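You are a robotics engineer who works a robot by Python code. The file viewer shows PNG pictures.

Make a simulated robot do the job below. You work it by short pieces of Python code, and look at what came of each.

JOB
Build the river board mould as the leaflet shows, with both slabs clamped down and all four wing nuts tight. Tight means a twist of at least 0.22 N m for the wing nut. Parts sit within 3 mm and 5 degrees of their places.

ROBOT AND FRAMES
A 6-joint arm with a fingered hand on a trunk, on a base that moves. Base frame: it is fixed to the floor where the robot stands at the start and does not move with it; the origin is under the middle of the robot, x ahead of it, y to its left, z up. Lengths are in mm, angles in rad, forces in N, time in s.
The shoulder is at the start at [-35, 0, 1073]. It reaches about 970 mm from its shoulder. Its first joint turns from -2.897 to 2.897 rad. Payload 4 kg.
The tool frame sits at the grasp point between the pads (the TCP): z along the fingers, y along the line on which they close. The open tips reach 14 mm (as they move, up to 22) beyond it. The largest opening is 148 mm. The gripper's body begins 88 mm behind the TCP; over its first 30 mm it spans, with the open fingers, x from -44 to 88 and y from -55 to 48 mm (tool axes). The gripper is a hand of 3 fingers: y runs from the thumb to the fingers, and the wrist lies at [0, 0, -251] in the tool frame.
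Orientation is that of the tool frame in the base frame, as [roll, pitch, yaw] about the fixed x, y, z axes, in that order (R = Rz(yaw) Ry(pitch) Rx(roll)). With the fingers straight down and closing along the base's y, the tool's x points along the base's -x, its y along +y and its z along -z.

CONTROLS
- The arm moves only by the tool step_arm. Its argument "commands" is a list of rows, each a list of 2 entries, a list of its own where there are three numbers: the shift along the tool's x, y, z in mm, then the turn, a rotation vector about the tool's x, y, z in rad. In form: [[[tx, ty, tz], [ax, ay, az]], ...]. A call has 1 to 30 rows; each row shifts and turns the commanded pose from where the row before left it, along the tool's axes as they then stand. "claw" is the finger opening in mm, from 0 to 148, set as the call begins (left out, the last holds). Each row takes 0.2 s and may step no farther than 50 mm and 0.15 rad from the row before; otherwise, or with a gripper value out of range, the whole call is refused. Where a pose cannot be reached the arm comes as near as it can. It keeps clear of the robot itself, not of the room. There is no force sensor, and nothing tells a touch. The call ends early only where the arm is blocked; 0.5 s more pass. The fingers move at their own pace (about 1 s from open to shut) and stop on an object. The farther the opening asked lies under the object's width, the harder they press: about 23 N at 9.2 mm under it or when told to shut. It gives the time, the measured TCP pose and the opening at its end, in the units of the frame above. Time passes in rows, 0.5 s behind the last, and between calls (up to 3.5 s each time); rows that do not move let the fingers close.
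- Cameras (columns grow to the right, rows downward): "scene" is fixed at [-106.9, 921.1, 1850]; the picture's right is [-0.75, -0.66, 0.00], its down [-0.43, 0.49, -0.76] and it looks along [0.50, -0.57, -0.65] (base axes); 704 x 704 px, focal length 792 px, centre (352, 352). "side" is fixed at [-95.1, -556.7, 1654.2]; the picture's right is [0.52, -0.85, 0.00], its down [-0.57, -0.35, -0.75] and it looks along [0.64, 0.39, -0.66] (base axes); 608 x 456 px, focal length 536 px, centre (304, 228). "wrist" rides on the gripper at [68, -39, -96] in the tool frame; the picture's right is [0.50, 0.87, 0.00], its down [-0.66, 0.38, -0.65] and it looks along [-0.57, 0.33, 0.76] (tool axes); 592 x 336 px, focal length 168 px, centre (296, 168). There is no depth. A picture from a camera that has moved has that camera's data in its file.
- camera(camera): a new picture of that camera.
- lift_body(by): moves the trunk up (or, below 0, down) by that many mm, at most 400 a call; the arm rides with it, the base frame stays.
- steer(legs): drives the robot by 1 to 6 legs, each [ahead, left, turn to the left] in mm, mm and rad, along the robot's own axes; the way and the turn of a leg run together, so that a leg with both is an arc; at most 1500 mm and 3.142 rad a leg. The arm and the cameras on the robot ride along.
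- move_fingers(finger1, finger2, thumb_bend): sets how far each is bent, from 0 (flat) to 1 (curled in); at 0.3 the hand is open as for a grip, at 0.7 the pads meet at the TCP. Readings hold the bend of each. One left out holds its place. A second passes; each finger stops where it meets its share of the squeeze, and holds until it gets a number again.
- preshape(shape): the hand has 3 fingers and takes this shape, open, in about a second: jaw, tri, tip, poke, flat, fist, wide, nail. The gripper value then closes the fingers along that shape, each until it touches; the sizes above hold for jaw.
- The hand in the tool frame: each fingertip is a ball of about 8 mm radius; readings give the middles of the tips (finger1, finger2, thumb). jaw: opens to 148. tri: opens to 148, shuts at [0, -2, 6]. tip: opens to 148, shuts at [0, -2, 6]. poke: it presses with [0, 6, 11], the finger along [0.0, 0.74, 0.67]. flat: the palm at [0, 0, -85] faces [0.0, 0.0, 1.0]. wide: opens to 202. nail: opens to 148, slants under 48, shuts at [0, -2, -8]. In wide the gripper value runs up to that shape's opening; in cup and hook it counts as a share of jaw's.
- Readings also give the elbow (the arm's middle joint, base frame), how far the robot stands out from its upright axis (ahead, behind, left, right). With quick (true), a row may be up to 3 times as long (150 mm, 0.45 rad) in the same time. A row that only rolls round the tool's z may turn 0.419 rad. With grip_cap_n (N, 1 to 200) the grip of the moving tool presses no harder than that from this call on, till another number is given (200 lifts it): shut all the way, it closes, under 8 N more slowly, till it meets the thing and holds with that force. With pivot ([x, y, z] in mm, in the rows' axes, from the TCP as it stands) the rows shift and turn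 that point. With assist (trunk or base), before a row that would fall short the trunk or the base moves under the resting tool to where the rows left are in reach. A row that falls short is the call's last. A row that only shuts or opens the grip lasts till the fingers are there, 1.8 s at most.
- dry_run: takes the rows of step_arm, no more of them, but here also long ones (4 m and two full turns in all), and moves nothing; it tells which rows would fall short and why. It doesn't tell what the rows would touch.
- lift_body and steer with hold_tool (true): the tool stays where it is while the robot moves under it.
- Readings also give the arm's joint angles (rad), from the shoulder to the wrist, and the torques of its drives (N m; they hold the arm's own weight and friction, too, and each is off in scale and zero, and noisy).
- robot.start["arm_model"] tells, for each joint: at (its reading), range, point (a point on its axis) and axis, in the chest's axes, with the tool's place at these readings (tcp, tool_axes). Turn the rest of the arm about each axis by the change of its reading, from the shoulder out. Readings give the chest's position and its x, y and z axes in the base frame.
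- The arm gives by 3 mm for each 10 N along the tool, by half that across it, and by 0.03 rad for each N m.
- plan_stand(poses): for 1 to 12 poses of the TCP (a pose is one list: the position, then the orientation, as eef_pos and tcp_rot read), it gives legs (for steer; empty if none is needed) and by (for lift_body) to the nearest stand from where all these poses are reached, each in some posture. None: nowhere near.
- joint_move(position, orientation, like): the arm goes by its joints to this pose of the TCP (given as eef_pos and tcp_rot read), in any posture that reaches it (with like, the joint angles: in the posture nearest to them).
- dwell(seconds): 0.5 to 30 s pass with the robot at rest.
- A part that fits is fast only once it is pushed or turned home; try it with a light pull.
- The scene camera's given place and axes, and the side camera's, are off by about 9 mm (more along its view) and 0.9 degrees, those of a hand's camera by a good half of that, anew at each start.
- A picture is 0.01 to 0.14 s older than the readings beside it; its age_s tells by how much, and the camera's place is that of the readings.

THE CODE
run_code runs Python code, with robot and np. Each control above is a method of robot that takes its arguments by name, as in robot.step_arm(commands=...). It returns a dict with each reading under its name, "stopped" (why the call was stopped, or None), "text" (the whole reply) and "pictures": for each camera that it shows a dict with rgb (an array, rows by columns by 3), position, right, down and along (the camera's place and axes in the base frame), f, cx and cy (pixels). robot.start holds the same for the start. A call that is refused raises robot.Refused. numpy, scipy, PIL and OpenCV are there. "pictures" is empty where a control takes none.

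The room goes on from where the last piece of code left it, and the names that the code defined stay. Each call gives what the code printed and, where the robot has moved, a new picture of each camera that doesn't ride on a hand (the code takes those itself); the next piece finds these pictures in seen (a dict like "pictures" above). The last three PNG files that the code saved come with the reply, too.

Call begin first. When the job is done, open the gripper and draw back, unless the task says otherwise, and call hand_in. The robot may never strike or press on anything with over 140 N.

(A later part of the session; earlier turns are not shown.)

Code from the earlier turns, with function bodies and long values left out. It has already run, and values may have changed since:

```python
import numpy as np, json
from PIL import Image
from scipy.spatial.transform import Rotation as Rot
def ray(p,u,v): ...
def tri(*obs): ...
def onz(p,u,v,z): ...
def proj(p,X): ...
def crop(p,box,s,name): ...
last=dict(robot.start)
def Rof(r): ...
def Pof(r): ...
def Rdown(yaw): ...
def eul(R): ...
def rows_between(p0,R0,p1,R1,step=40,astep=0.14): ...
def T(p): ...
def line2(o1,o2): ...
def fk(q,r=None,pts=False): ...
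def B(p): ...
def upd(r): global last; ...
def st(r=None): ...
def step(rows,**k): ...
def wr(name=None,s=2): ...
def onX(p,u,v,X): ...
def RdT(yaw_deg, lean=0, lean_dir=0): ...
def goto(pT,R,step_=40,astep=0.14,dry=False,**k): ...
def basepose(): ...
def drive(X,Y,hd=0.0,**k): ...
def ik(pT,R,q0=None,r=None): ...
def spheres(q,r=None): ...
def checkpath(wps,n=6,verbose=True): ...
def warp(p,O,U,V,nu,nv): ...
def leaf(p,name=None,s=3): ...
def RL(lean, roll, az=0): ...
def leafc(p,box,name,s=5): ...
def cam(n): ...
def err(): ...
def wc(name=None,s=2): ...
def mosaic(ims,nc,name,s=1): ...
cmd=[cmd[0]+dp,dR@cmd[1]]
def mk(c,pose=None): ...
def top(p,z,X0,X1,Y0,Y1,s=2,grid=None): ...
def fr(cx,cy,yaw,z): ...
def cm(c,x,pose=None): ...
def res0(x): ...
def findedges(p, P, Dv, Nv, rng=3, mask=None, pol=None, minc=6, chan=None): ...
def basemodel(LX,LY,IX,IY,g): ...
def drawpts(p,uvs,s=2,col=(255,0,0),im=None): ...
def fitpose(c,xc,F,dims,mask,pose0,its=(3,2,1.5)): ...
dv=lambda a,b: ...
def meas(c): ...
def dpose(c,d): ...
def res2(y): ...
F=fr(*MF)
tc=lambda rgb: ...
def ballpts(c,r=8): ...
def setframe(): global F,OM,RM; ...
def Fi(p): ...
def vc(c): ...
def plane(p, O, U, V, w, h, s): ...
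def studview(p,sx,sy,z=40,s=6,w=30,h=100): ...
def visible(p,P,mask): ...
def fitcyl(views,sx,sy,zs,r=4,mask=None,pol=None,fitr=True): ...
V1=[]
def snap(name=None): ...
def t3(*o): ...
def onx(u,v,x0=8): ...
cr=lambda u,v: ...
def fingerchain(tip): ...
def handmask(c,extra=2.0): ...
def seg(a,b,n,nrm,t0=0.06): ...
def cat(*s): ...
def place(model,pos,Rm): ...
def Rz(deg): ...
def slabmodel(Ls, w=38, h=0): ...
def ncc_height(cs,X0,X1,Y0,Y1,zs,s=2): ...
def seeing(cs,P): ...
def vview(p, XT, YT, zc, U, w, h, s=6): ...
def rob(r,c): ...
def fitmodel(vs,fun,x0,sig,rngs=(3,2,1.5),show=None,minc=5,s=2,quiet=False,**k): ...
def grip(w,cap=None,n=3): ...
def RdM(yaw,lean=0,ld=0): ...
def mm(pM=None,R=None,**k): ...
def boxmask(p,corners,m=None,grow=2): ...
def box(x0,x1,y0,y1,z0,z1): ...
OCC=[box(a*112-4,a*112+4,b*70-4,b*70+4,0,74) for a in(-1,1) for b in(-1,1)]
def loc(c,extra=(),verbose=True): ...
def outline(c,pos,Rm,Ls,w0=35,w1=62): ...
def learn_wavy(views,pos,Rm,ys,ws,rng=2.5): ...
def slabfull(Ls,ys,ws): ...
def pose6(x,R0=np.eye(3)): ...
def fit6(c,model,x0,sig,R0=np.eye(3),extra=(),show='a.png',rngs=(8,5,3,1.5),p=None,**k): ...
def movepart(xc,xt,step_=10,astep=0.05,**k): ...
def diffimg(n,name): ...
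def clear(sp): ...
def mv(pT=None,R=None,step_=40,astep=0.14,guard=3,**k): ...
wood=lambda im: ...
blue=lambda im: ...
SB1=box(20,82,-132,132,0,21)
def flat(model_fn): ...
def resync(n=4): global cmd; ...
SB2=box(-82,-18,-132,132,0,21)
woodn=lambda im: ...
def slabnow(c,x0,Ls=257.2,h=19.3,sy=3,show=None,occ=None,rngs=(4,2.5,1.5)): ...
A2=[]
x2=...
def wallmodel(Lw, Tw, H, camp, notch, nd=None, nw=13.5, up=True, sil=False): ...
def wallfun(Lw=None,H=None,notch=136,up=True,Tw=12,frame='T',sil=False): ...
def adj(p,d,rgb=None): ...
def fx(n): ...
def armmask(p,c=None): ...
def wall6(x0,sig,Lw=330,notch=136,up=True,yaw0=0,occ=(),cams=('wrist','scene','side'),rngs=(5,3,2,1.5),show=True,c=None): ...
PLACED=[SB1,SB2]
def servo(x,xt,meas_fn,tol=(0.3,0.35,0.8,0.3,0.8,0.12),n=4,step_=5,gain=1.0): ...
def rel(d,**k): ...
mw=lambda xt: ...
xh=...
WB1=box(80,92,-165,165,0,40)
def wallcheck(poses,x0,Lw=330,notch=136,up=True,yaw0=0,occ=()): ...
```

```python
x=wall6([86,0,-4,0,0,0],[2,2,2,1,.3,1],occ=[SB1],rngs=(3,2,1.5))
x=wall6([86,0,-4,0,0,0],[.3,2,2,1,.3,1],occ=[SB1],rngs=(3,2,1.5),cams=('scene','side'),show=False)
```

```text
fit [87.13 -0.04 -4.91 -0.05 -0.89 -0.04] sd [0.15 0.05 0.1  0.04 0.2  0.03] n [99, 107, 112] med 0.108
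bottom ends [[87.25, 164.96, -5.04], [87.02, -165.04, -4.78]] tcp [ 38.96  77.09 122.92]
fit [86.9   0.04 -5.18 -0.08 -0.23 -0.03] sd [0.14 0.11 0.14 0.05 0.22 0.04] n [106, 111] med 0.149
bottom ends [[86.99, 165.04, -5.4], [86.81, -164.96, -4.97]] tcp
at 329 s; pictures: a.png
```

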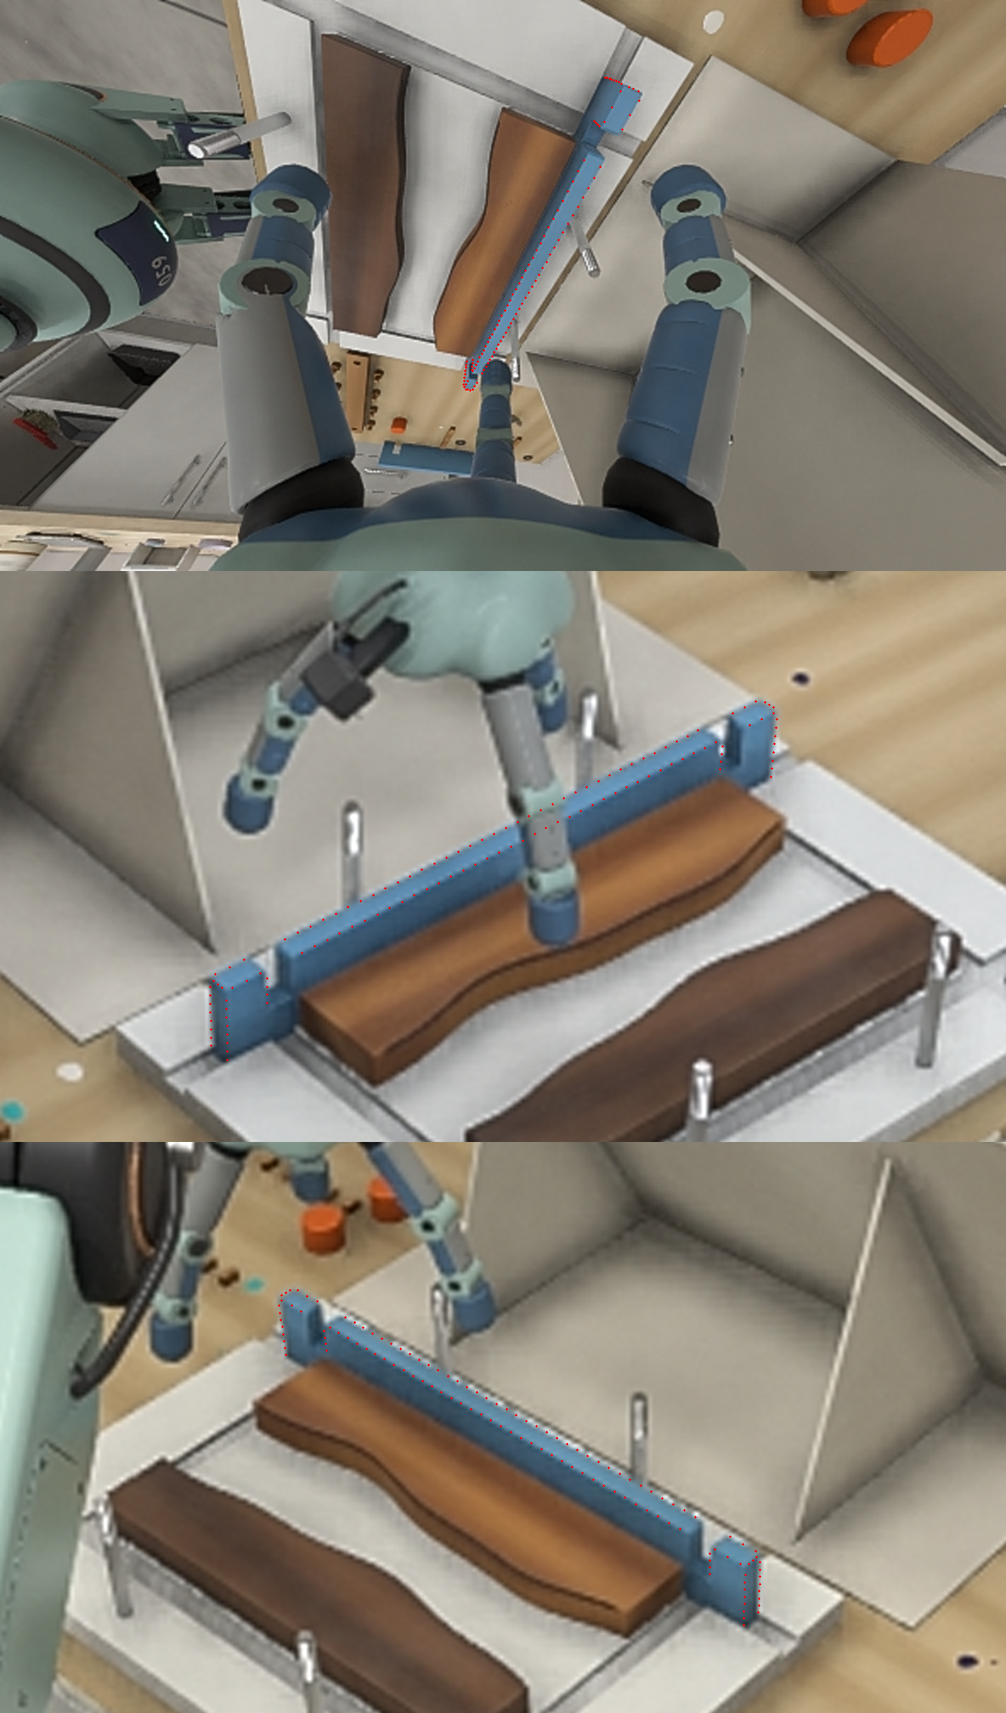

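```python
mv([480,-100,1060],RdT(-90))
drive(105,95);resync()
mv([500,330,1010],RdT(-60));c1=snap()
mv([470,455,1000],RdT(-30));c2=snap()
mv([440,450,1000],RdT(-200));c3=snap()
vs=[(vc(c),handmask(c)) for c in (c1,c2,c3,V1[1],V1[2])]
xw=fitmodel(vs,wallfun(330,45),[439,455,860,0.76],[5,5,.05,3],show='a.png',s=1,rngs=(6,4,2.5,1.5))
```

```text
mv [ 480. -100. 1060.] err [ 1.28 -1.87 -0.4 ] [ 2.    4.59 -1.01] w 147.0 q [-0.22, -0.05, 0.0, 1.86, -0.04, 1.16, 0.24] 
base [100.824, 97.587, 0.005] None
t 334.5 T [ 471.8  180.8 1059.4] z-axis [-0.005, -0.002, -1.0] yaw -89.9 w 147.0 q [-0.229, -0.047, 0.0, 1.855, -0.044, 1.164, 0.246] stopped None
resync [-0.01 -0.09 -0.25  1.1   1.57 -1.9 ] [0.31 0.64 0.61 1.89 2.12 1.22]
mv [ 500.  330. 1010.] err [-2.71 -0.7  -2.1 ] [3.76 1.49 2.38] w 147.0 q [-0.53, 0.21, 0.0, 1.69, -0.1, 1.1, 0.05] 
mv [ 470.  455. 1000.] err [-2.4  -0.95 -1.7 ] [-0.88  1.66  4.79] w 147.0 q [-0.78, 0.36, 0.0, 1.51, -0.14, 1.14, -0.22] 
mv [ 440.  450. 1000.] err [-0.39 -1.34  1.2 ] [ 0.81 -2.42 -1.15] w 147.0 q [-0.81, 0.3, 0.0, 1.61, -0.14, 1.11, 2.79] 
fit [438.42 454.3  860.27   0.8 ] sd [0.01 0.07 0.04 0.01] n [61, 150, 120, 90, 92] med 0.224
at 346 s; pictures: scene, side, a.png
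```

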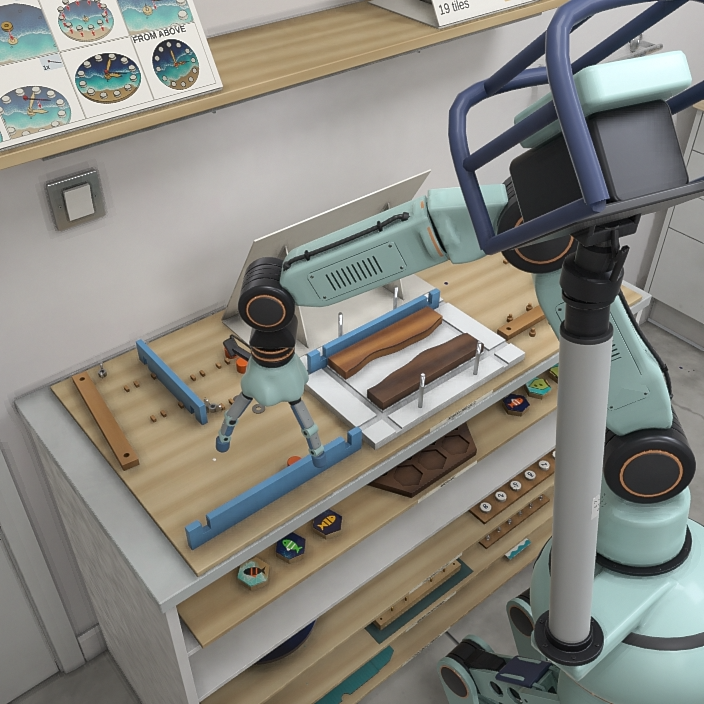

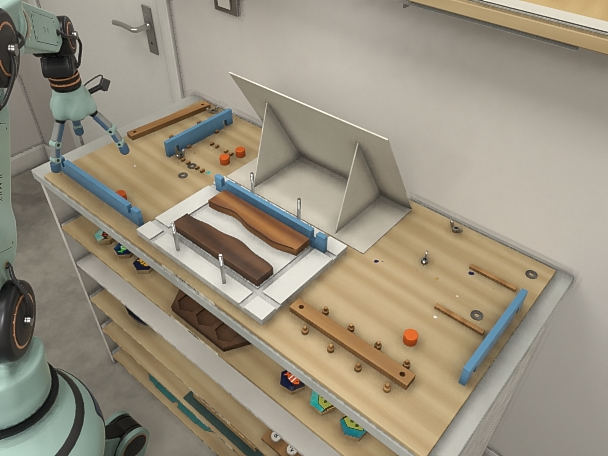

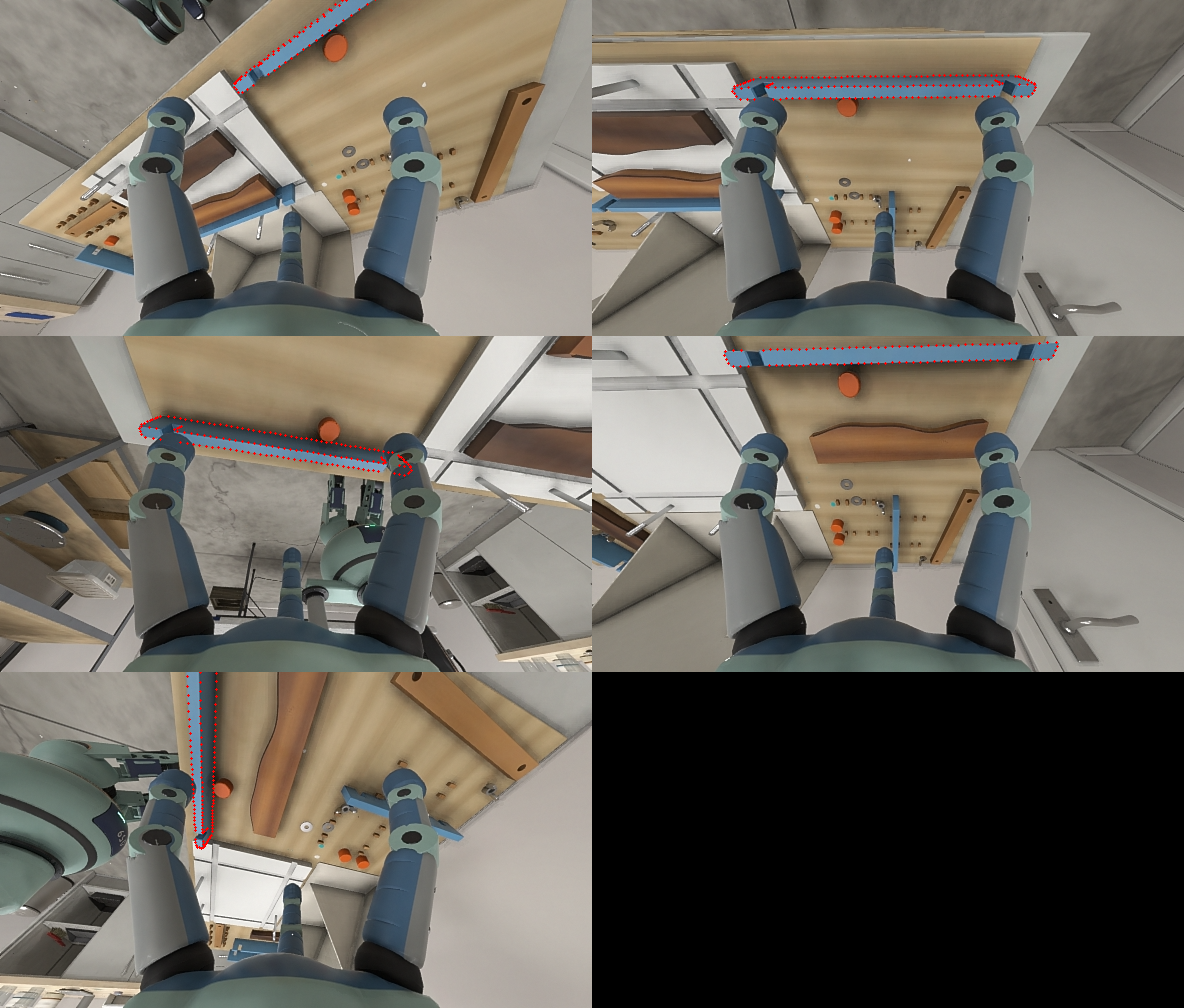

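```python
yw=xw[3]-90;g=xw[:3]+Rz(yw)@[0,5.0,0];print(g,yw)
mv([g[0],g[1],990],RdT(-150),claw=46);mv([g[0],g[1],960],RdT(yw))
mv([g[0],g[1],903],step_=10)
c=snap();xq=fitmodel([(vc(c),handmask(c))],wallfun(330,45),xw[:4],[2,.3,.05,1]);tp=T(c['m'][0]);print(tp)
off=(xq[:3]+Rz(yw)@[0,5.0,0]-tp)*[1,1,0];print(off)
assert np.linalg.norm(off)<4
mv(T(cmd[0])+off,quiet=True)
grip(11,20)
mv(T(cmd[0])+[0,0,25],step_=5);print(last['fingertips'])
mv([g[0],g[1],1015],step_=15)
mm([-81,0,135],RdM(-90),step_=25)
mm([-81,0,72],step_=10)
mw2=lambda xt,**k:wall6(xt,[2,2,2,1,2,1],occ=[SB2],rngs=(3,2,1.5),**k)
xh=wall6([-85,0,29,0,0,0],[4,3,3,1,6,1.5],occ=[SB2])
```

```text
[443.42 454.37 860.27] -89.1978123313315
mv [443.4 454.4 990. ] err [-0.8   0.91 -0.2 ] [ 1.51 -1.43  2.18] w 48.2 q [-0.81, 0.32, 0.0, 1.6, -0.15, 1.09, 1.92] 
mv [443.4 454.4 960. ] err [-0.29  0.89  1.  ] [ 1.01 -0.58  2.98] w 45.7 q [-0.8, 0.35, 0.0, 1.65, -0.15, 1.02, 0.86] 
mv [443.4 454.4 903. ] err [-0.33 -0.03  1.9 ] [ 0.02 -1.59  0.98] w 45.7 q [-0.79, 0.43, 0.0, 1.7, -0.17, 0.89, 0.88] 
fit [439.39 454.11 860.26   0.78] sd [0.03 0.27 0.05 0.02] n [104] med 0.096
[442.74 453.42 904.62]
[ 1.65  0.76 -0.  ]
grip 17.1 [[6.2, 6.9, 1.7], [-5.8, 6.6, 2.1], [-0.2, -15.2, 4.6]] 
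mv [445.1 455.1 928. ] err [-0.36 -0.2   0.1 ] [ 0.02 -1.59  0.98] w 16.3 q [-0.79, 0.39, 0.0, 1.68, -0.16, 0.94, 0.87] 
[[6.2, 6.9, 1.7], [-5.8, 6.6, 2.1], [0.1, -15.8, 5.2]]
mv [ 443.4  454.4 1015. ] err [-0.72  1.63  1.  ] [ 0.02 -1.59  0.98] w 16.4 q [-0.82, 0.3, 0.0, 1.56, -0.14, 1.16, 0.86] 
mv [ 468.5   85.2 1012.5] err [-0.84  0.23 -0.39] [ 3.02 -1.55  0.77] w 16.4 q [0.04, -0.04, 0.0, 1.99, 0.01, 1.01, -0.05] 
mv [468.5  85.2 949.5] err [-1.47  0.32  0.31] [-1.98 -1.62  0.77] w 16.4 q [0.04, 0.05, 0.0, 2.08, 0.01, 0.83, -0.05] 
fit [-84.18  -0.26  27.86   0.09  -3.56  -0.13] sd [0.05 0.1  0.09 0.04 0.06 0.02] n [74, 130, 105] med 0.108
bottom ends [[-83.82, 164.74, 28.13], [-84.54, -165.26, 27.59]] tcp [-82.3   -0.34  70.58]
at 363 s; pictures: scene, side, a.png
```

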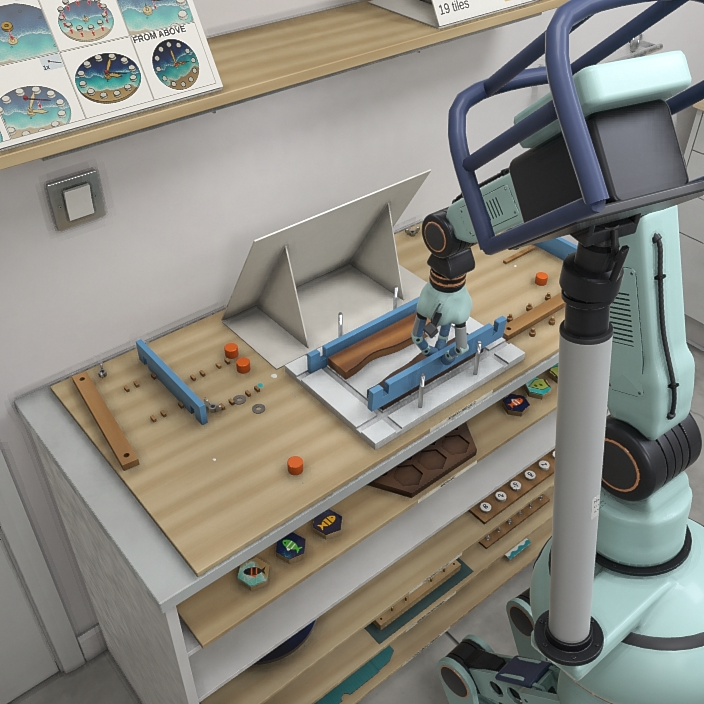

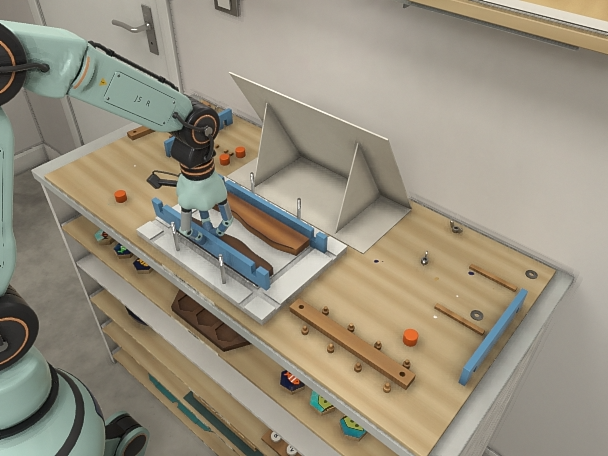

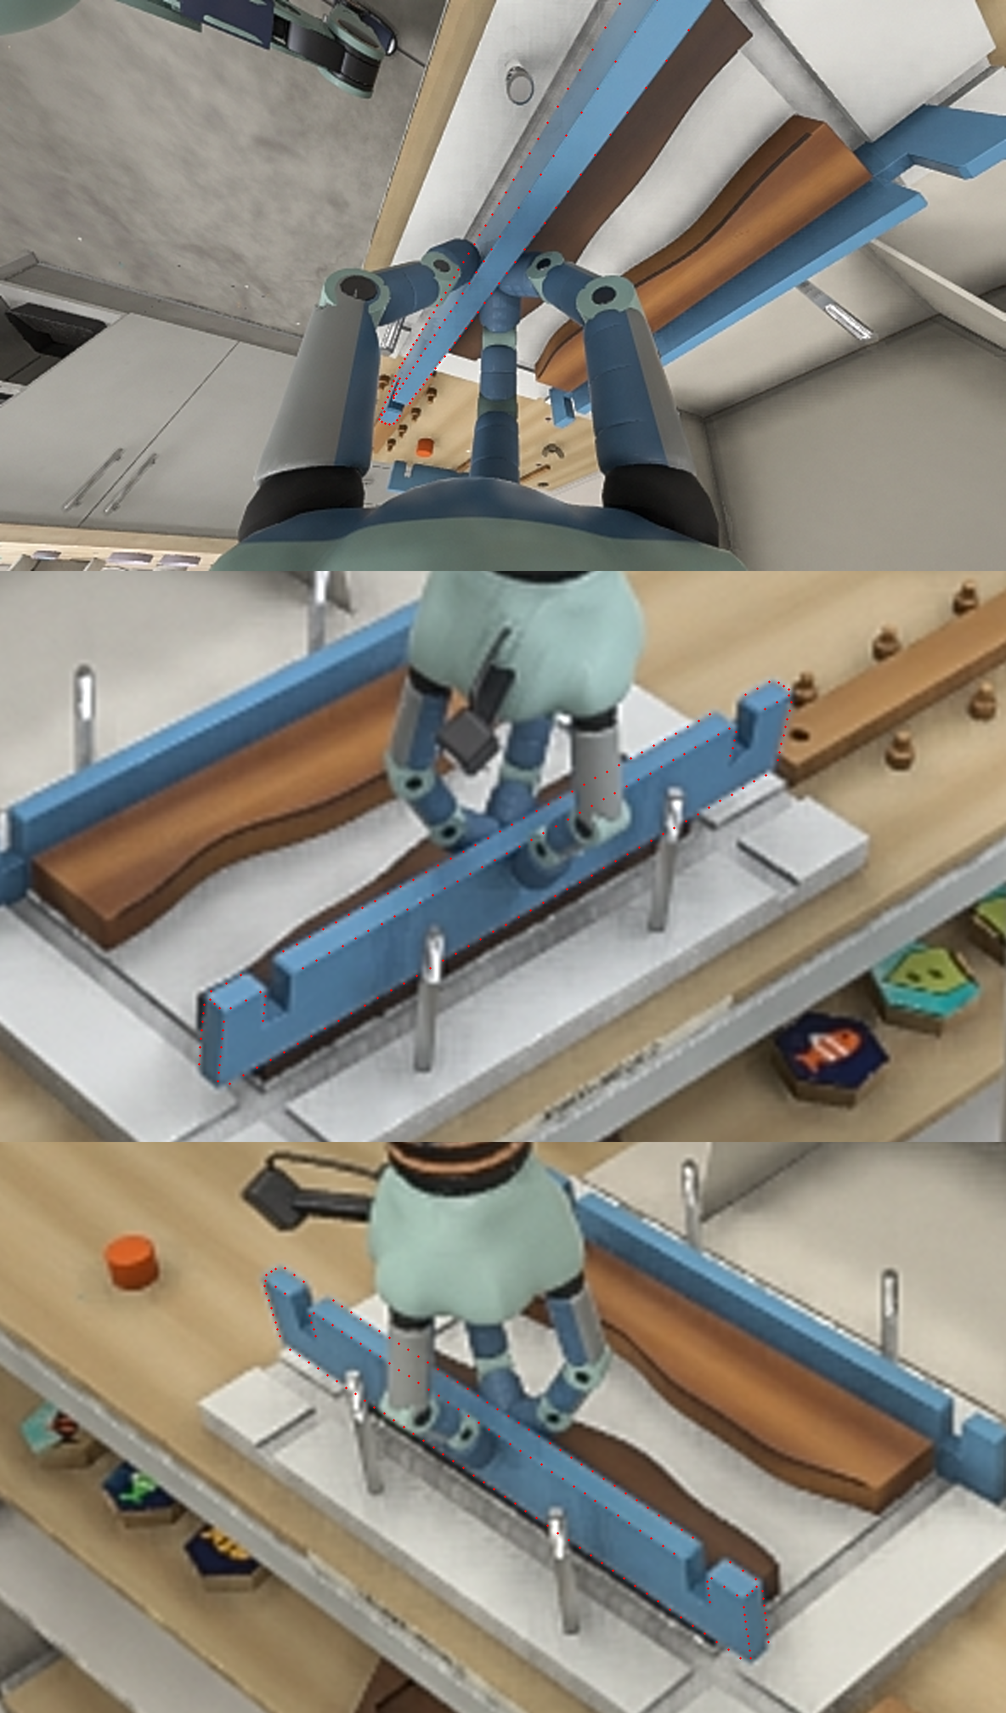

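```python
def servo(x,xt,meas_fn,tol=(0.35,0.4,0.8,0.35,1.0,0.14),n=4,step_=5,gain=0.75):
    xt=np.array(xt,float);tol=np.array(tol)
    for i in range(n):
        e=xt-x;big=np.abs(e)>tol
        if not big.any(): break
        gn=np.where(np.abs(e)>[1.5,1.5,1.5,.7,1.5,.6],1,gain)
        tgt=x+e*gn*np.r_[[1,1,1]*np.array(np.abs(e[:3])>tol[:3]*0.6),big[3:]]
        movepart(x,tgt,step_=step_,quiet=True);x=meas_fn(tgt)
        if np.any(np.abs(x-tgt)>[4,4,4,2,4,2]): print('large deviation');break
    return x
mq=lambda xt:mw2(xt,show=False)
xh=servo(xh,[-86.3,0,23,0,0,0],mq,n=2,tol=(.7,.7,1,.4,1,.25))
xh=servo(xh,[-86,0,2.5,0,0,0],mq,n=6)
```

```text
fit [-86.5   -0.01  22.69   0.26   0.27  -0.24] sd [0.04 0.09 0.09 0.04 0.06 0.02] n [68, 130, 116] med 0.137
bottom ends [[-85.82, 164.98, 23.44], [-87.19, -165.01, 21.93]] tcp [-81.81   0.05  65.55]
fit [-87.55   0.44   2.06   0.12   3.33  -0.08] sd [0.05 0.1  0.11 0.05 0.07 0.03] n [72, 128, 124] med 0.222
bottom ends [[-87.3, 165.44, 2.39], [-87.8, -164.56, 1.73]] tcp [-80.9    0.54  45.63]
fit [-87.5   -0.13   1.51   0.09   1.59  -0.08] sd [0.06 0.11 0.11 0.05 0.07 0.03] n [73, 124, 114] med 0.199
bottom ends [[-87.25, 164.87, 1.77], [-87.75, -165.13, 1.25]] tcp [-82.33  -0.31  46.07]
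fit [-87.53  -0.52   1.43  -0.02   2.81  -0.08] sd [0.06 0.14 0.12 0.06 0.08 0.03] n [70, 121, 102] med 0.205
bottom ends [[-87.29, 164.48, 1.36], [-87.76, -165.52, 1.5]] tcp [-82.17  -0.22  47.21]
fit [-87.44  -1.05   1.64  -0.24   2.2   -0.07] sd [0.07 0.15 0.15 0.07 0.08 0.04] n [62, 123, 99] med 0.258
bottom ends [[-87.25, 163.95, 0.94], [-87.63, -166.05, 2.35]] tcp [-83.2   -0.1   48.77]
fit [-87.25   1.17   2.09   0.14  -0.38   0.22] sd [0.08 0.16 0.16 0.08 0.09 0.04] n [65, 121, 96] med 0.309
bottom ends [[-87.89, 166.17, 2.5], [-86.62, -163.83, 1.68]] tcp [-84.16   0.87  49.22]
fit [-87.22   0.83   1.27   0.1    1.68   0.05] sd [0.08 0.15 0.16 0.08 0.08 0.04] n [60, 113, 91] med 0.265
bottom ends [[-87.35, 165.83, 1.56], [-87.1, -164.17, 0.98]] tcp [-83.15   0.25  49.93]
at 367 s; pictures: scene, side
```

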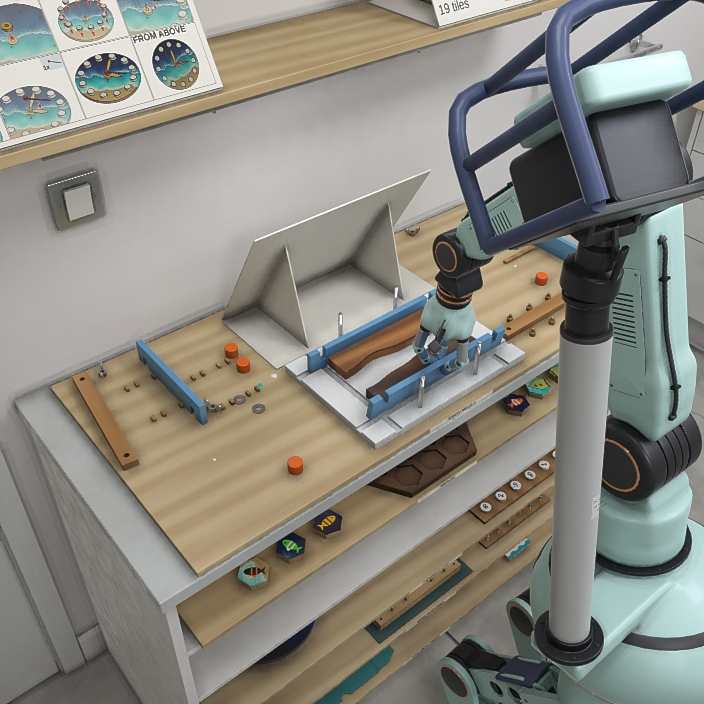

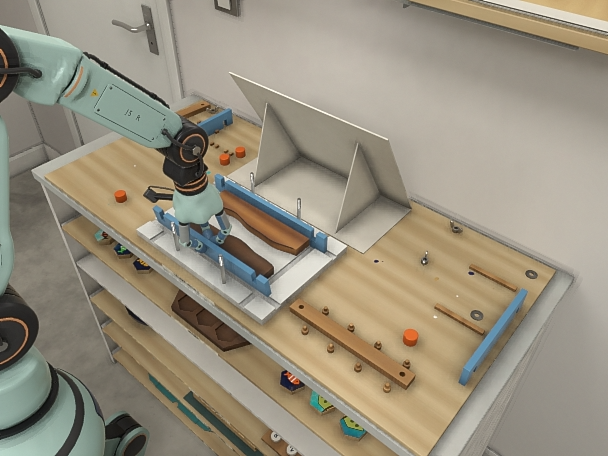

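```python
print(np.degrees(Rot.from_matrix(RM.T@cmd[1]@RdM(-90).T@RM).as_rotvec()),Fi(cmd[0]),last['fingertips'],last['joint torques'])
c=snap('b.png');S=cam('scene');D=cam('side')
a=np.array(Image.fromarray(S['rgb']).crop((340,300,540,440)).resize((1200,840),Image.LANCZOS));b=np.array(Image.fromarray(D['rgb']).crop((130,180,330,320)).resize((1200,840),Image.LANCZOS))
mosaic([a,b],1,'a.png')
```

```text
[-0.03 -6.36  0.02] [-81.39  -0.03  49.85] [[6.2, 6.9, 1.7], [-5.8, 6.6, 2.1], [0.1, -15.8, 5.2]] [-0.22, -13.05, 0.34, -9.51, -0.16, -0.35, 0.0]
at 367 s; pictures: b.png, a.png
```

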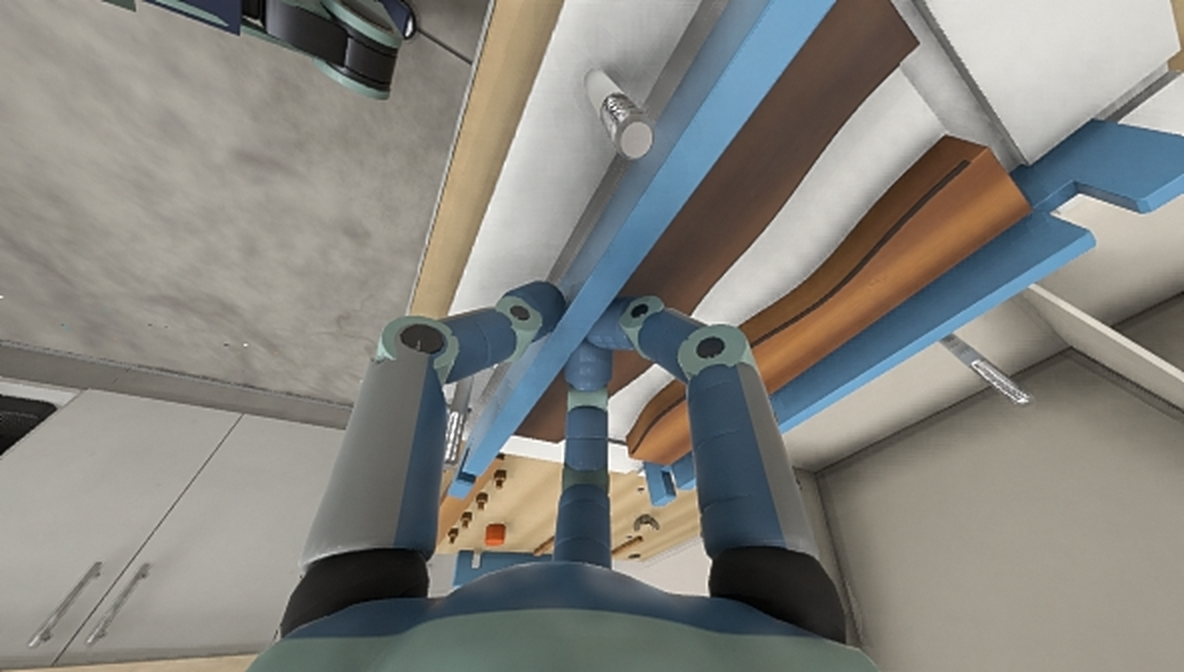

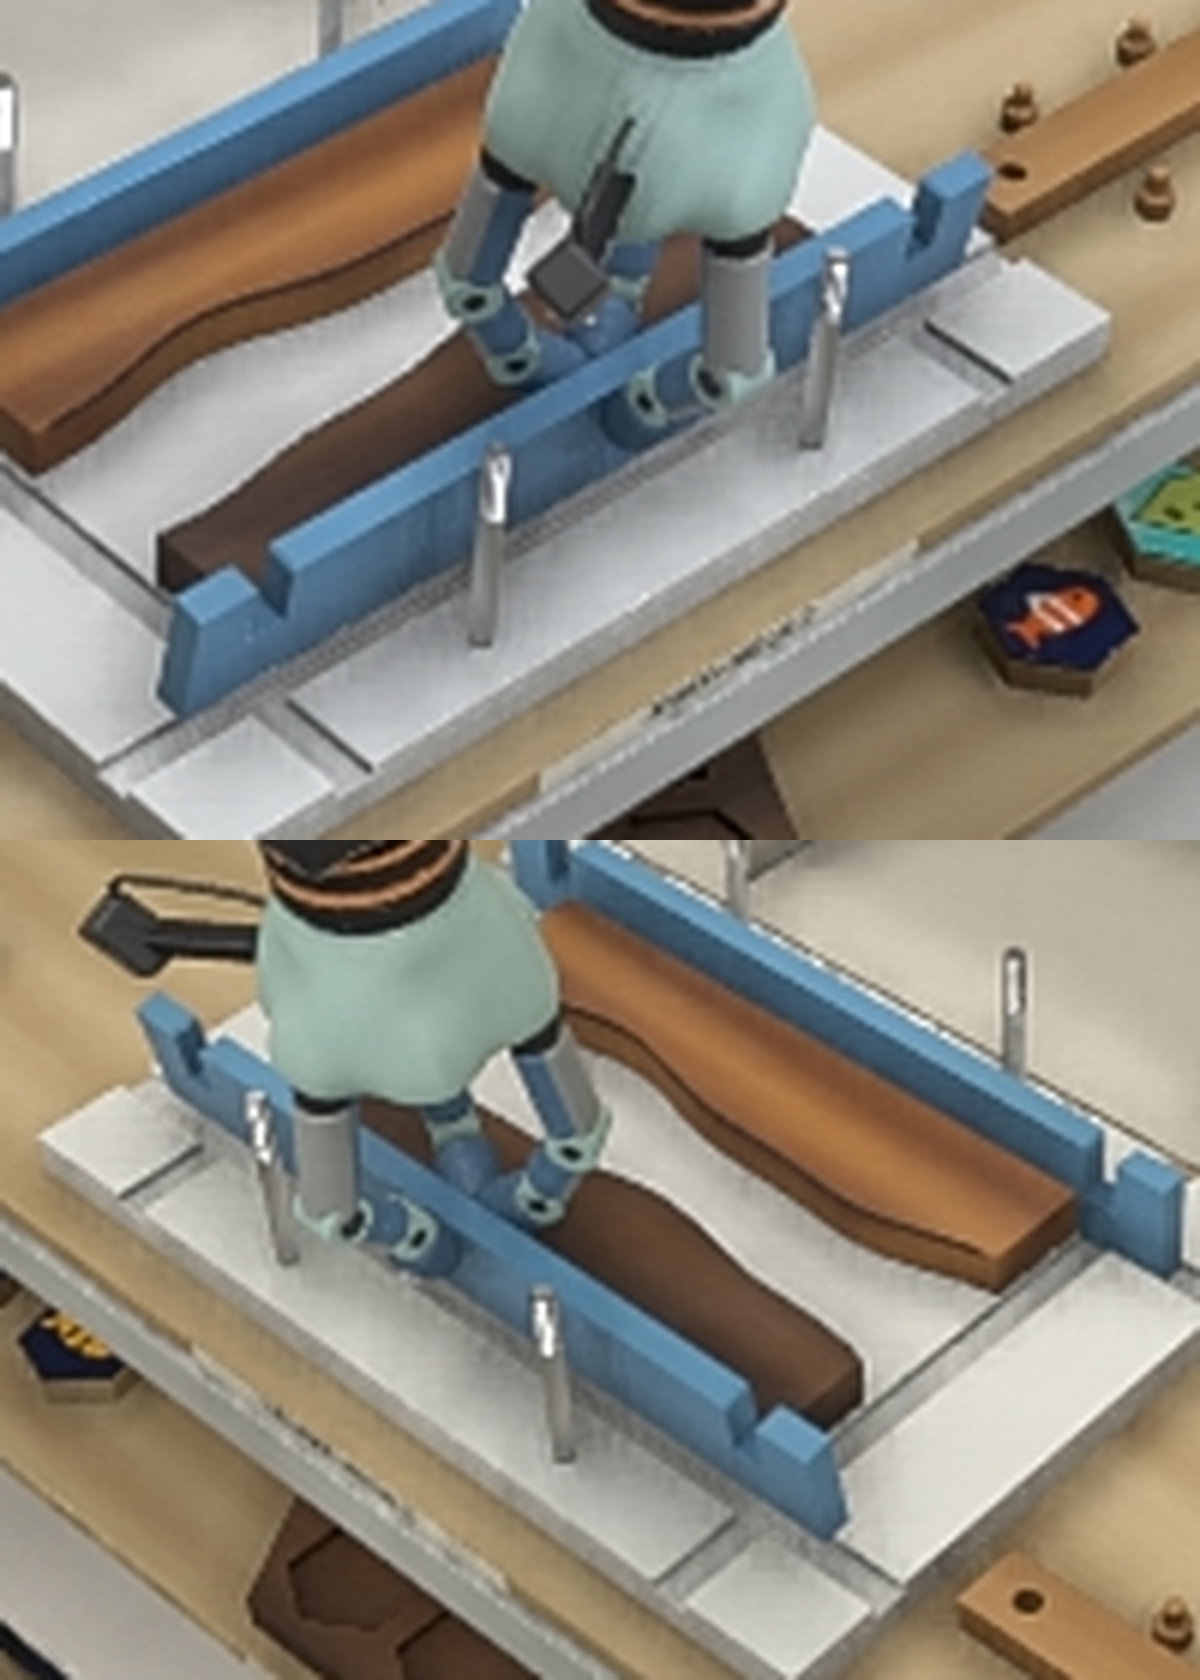

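```python
mm([-82.5,0,50],RM@Rot.from_euler('y',np.radians(3.5)).as_matrix()@RM.T@RdM(-90),step_=2,astep=0.03)
mm([-82,0,66],step_=4)
def wall6(x0,sig,Lw=330,notch=136,up=True,yaw0=0,occ=(),cams=('wrist','scene','side'),rngs=(5,3,2,1.5),show=True,c=None):
    global lastc
    c=c or snap();lastc=c;R0=Rz(yaw0);pos,Rm=pose6(np.array(x0,float),R0)
    wb=Fi(box(-7,7,-Lw/2-1,Lw/2+1,-1,46)@Rm.T+pos)
    vs=[]
    for n in cams:
        if n=='wrist': p=loc(c,PLACED+[wb],verbose=False);m=handmask(c)
        else: p=fx(n);m=armmask(p,c)
        for b_ in list(occ)+OCC:
            b_=np.array(b_);cp=Fi(p['position']);nrm=RM.T@Rm[:,0];sd_=np.sign((cp-Fi(pos))@nrm);dd=(b_-Fi(pos))@nrm*sd_
            if dd.min()<-8 and dd.max()>8: m=boxmask(p,F(b_),m,grow=2)
            elif dd.mean()>0: m=boxmask(p,F(b_),m,grow=1)
        vs.append((p,m))
    mods={id(p):wallmodel(Lw,11.7,45,(p['position']-pos)@Rm,notch,up=up,nw=14,nd=23) for p,m in vs}
    for k,(P,D_,N) in mods.items():
        keep=Fi(P@Rm.T+pos)[:,2]>0.8;mods[k]=(P[keep],D_[keep],N[keep])
    fun=lambda x,p:place(mods[id(p)],*pose6(x,R0))
    x=fitmodel(vs,fun,x0,sig,rngs,chan=blue,minc=4)
    if show:
        ims=[]
        for n,(p,m) in zip(cams,vs):
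            if n=='wrist': ims.append(drawpts(p,proj(p,fun(x,p)[0]),2))
            else:
                uv=proj(p,pos).astype(int);im=drawpts(p,proj(p,fun(x,p)[0]),5);im=np.pad(im,((600,600),(600,600),(0,0)));ims.append(im[5*uv[1]+600-400:5*uv[1]+600+272,5*uv[0]+600-592:5*uv[0]+600+592])
        mosaic(ims,1,'a.png',0.85)
    pos,Rm=pose6(x,R0);print('  bottom ends',[np.round(Fi(pos+Rm@[0,s*Lw/2,0]),2).tolist() for s in(1,-1)],end=' ')
    if 'v' in c:
        tp,tR=c['v'];print('in hand',tR.T@(pos-tp),np.degrees(Rot.from_matrix(tR.T@Rm@Rz(90)@np.diag([-1,1,-1.])).as_rotvec()))
    return x
xh=wall6([-86.5,0,23,0,0,0],[3,3,3,1,3,1.5],occ=[SB2])
```

```text
mv [467.   85.1 927.5] err [-0.59  0.43 -0.79] [ 0.01 -0.49 -1.23] w 16.4 q [0.03, 0.12, 0.0, 2.06, 0.0, 0.84, -0.04] 
mv [467.5  85.1 943.5] err [-1.24  0.7  -0.19] [-1.95 -3.52 -0.23] w 16.4 q [0.03, 0.09, 0.0, 2.05, 0.0, 0.89, -0.04] 
fit [-88.13  -0.15  22.25  -0.     0.1   -0.4 ] sd [0.05 0.1  0.09 0.05 0.06 0.02] n [75, 114, 97] med 0.143
  bottom ends [[-86.98, 164.84, 22.24], [-89.28, -165.15, 22.26]] in hand [-0.03 -1.97 43.  ] [  -0.21   -5.39 -179.68]
at 370 s; pictures: scene, side, a.png
```

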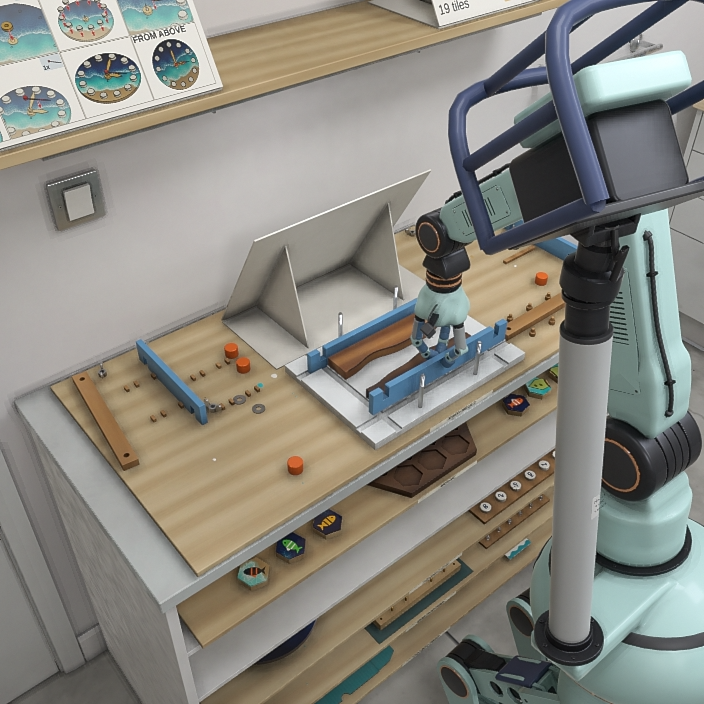

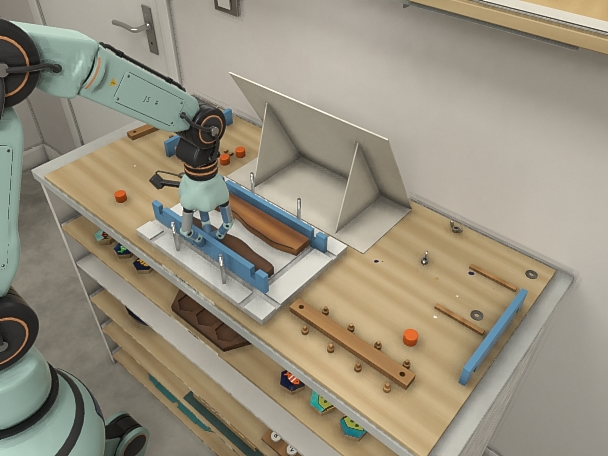

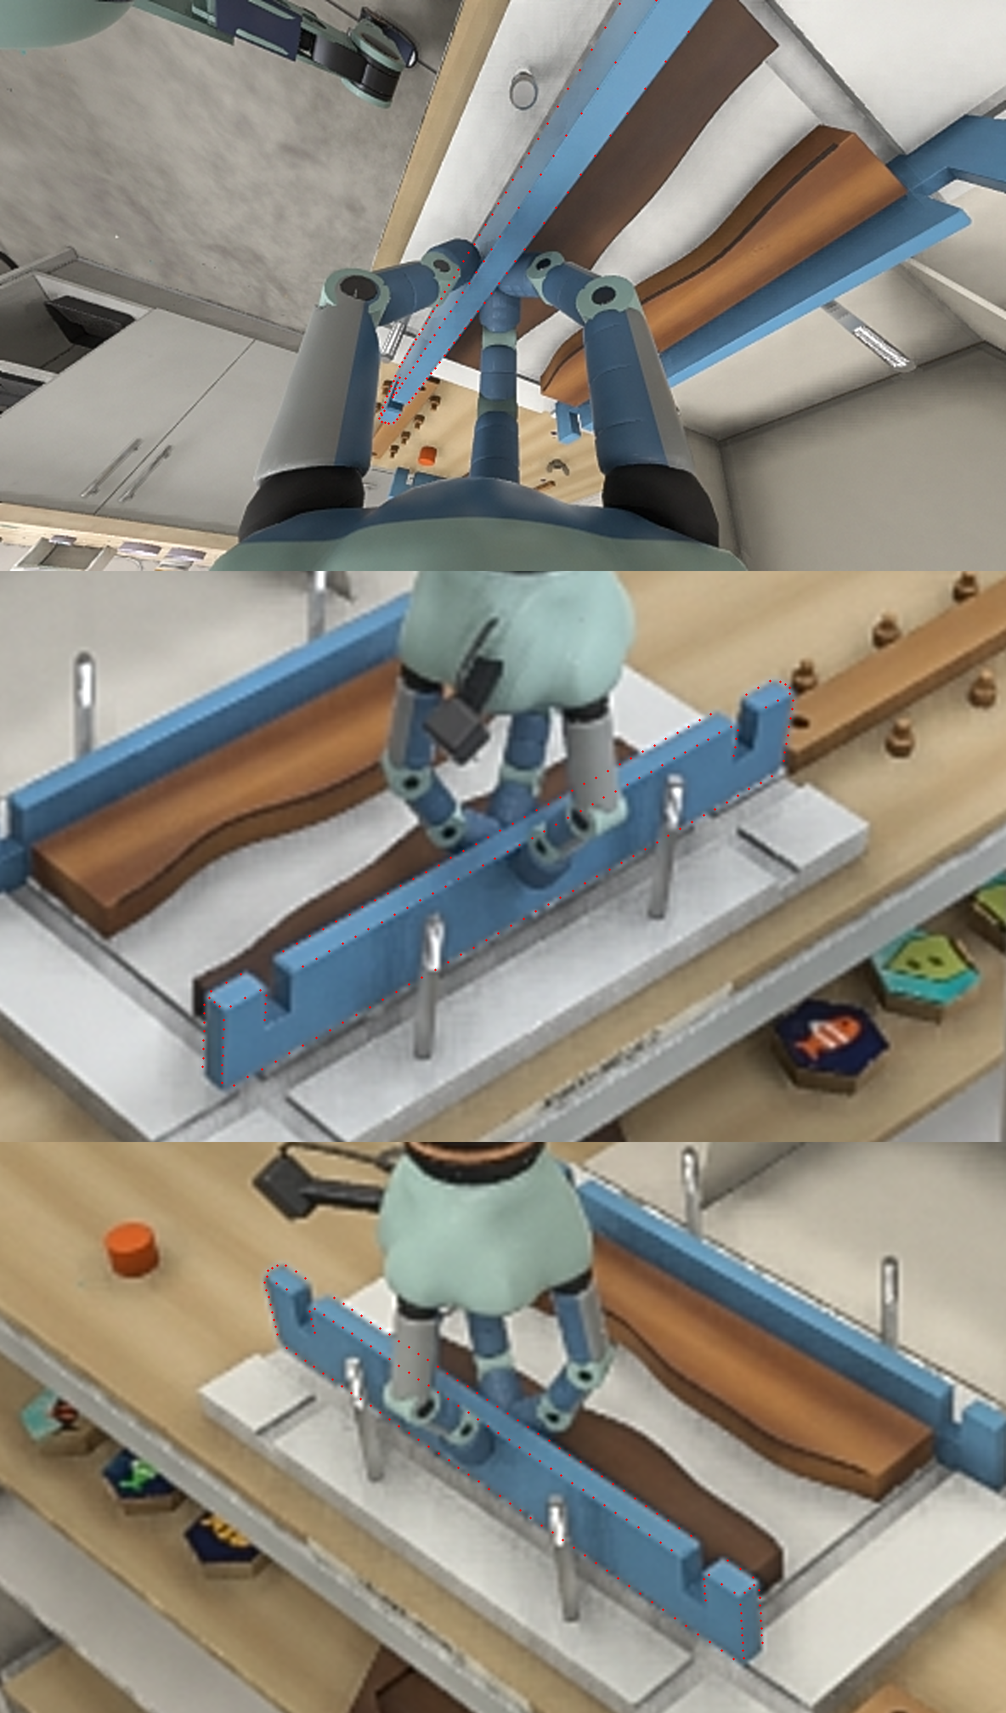

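```python
ys2=np.arange(-120,121,5.);uu=[30,200,350,500,640,800,950,1100,1250,1400,1500];vv=[310,330,338,362,379,355,330,326,308,287,290]
ws2=np.interp(128.6-ys2,np.array(uu)/6,np.array(vv)/6-5)
vs=[(vc(c),handmask(c)) for c in A2]
def wavy_only(ys,ws):
    dw=np.gradient(ws,ys);return np.stack([-ws,ys,0*ys],1),np.stack([-dw,1+0*ys,0*ys],1),np.tile([-1.,0,0],(len(ys),1))
def learn2(views,pos,Rm,ys,ws):
    for rng in (3,2):
        P,D_,N=wavy_only(ys,ws);dw=np.gradient(ws,ys);acc=[[] for _ in ys]
        for p,m in views:
            idx,uv,n=findedges(p,*place((P,D_,N),pos,Rm),rng,m,pol=1)
            for i,(u,v) in zip(idx,uv):
                o,d=ray(p,u,v);o=(o-pos)@Rm;d=d@Rm;X=o-d*o[2]/d[2];acc[i].append(-X[0]+dw[i]*(ys[i]-X[1]))
        ws=np.array([np.median(a) if a else w for a,w in zip(acc,ws)])
    return ws
ws2=learn2(vs[:2],F([x2[0],x2[1],19.3]),RM@Rz(x2[3]),ys2,ws2);print(ws2)
c=lastc;p=vc(c);m=boxmask(p,F(box(-95,-81,-166,166,21,68)),handmask(c))
x2b=fitmodel([(p,m)],flat(lambda x:wavy_only(ys2,ws2)),[-75,0,19.3,180],[4,2,.01,1],pol=1,show='a.png',rngs=(5,3,1.5))
```

```text
[43.35 42.82 42.66 42.89 43.44 44.27 45.19 46.12 47.09 48.09 48.85 49.55
 49.84 50.04 50.07 50.3  50.51 50.49 50.73 51.11 51.7  52.55 53.49 54.61
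 55.91 56.89 57.73 57.97 58.59 58.55 58.17 57.58 56.81 55.75 54.88 53.79
 52.96 52.07 51.58 51.17 50.88 50.69 50.48 50.6  50.38 50.19 49.9  49.19
 48.12]
fit [-75.56   0.74  19.3  179.88] sd [0.07 0.38 0.01 0.05] n [27] med 0.029
at 370 s; pictures: a.png
```

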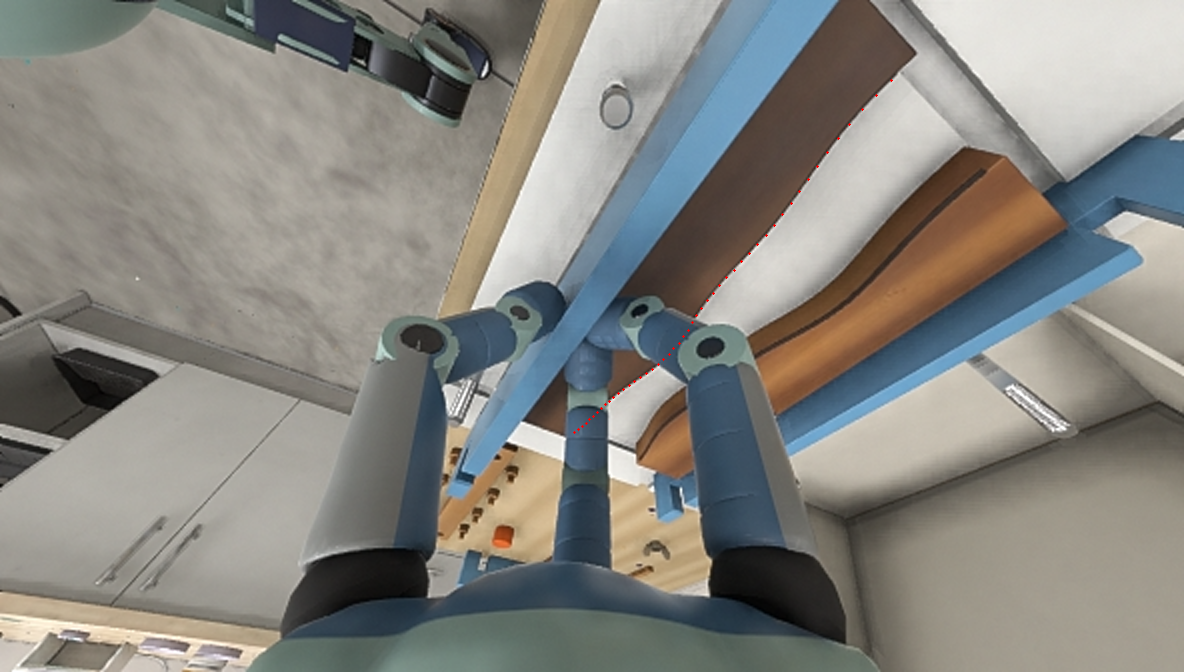

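```python
Rhold=cmd[1].copy()
mm([-82,0,138],step_=15)
mv([g[0]+4,g[1],1015],step_=25)
mv([g[0]+4,g[1],915],step_=12);mv([g[0]+4,g[1],904],step_=3)
for i in range(3):
    print(last['joint torques']);mv(T(cmd[0])-[0,0,1],quiet=True)
print(last['joint torques'])
grip(24);grip(46)
mv(T(cmd[0])+[0,0,45],step_=10);c=snap('a.png')
xw=fitmodel([(vc(c),handmask(c))],wallfun(330,45),[g[0]-1,454.3,860,0.76],[5,.5,.05,3],rngs=(6,4,2.5,1.5))
```

```text
mv [ 467.5   85.1 1015.5] err [-0.08  2.74 -1.49] [-1.95 -3.52 -0.23] w 16.4 q [0.03, -0.01, 0.0, 1.94, 0.0, 1.09, -0.04] 
mv [ 447.4  454.4 1015. ] err [-2.45  0.81  0.8 ] [-3.95 -3.55 -0.22] w 16.4 q [-0.79, 0.34, 0.0, 1.51, -0.1, 1.22, 0.82] 
mv [447.4 454.4 915. ] err [-0.85  2.1  -0.1 ] [-2.99 -0.53 -2.23] w 16.4 q [-0.77, 0.44, 0.0, 1.64, -0.1, 0.98, 0.82] 
mv [447.4 454.4 904. ] err [-1.63  0.75  0.7 ] [-2.99 -0.53 -2.23] w 16.4 q [-0.76, 0.46, 0.0, 1.65, -0.11, 0.95, 0.82] 
[-3.12, -22.23, 0.19, -9.7, 0.13, -0.01, 0.05]
[-2.5, -20.05, 0.23, -8.19, 0.08, -0.07, -0.03]
[-2.97, -19.79, 0.22, -7.97, -0.18, -0.05, 0.05]
[-1.81, -17.87, 0.41, -7.08, -0.13, -0.26, -0.03]
grip 22.7 [[9.4, 8.5, 2.5], [-8.7, 8.6, 1.4], [0.2, -18.9, 5.0]] 
grip 46.6 [[26.2, 15.0, 5.6], [-26.7, 15.2, 5.5], [-0.3, -30.9, 5.6]] 
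mv [447.4 454.4 946. ] err [-2.05  0.27  0.3 ] [-1.94 -4.52 -0.23] w 46.6 q [-0.77, 0.4, 0.0, 1.61, -0.1, 1.05, 0.81] 
fit [440.43 453.41 860.     0.67] sd [0.03 0.35 0.05 0.02] n [109] med 0.163
at 383 s; pictures: scene, side, a.png
```

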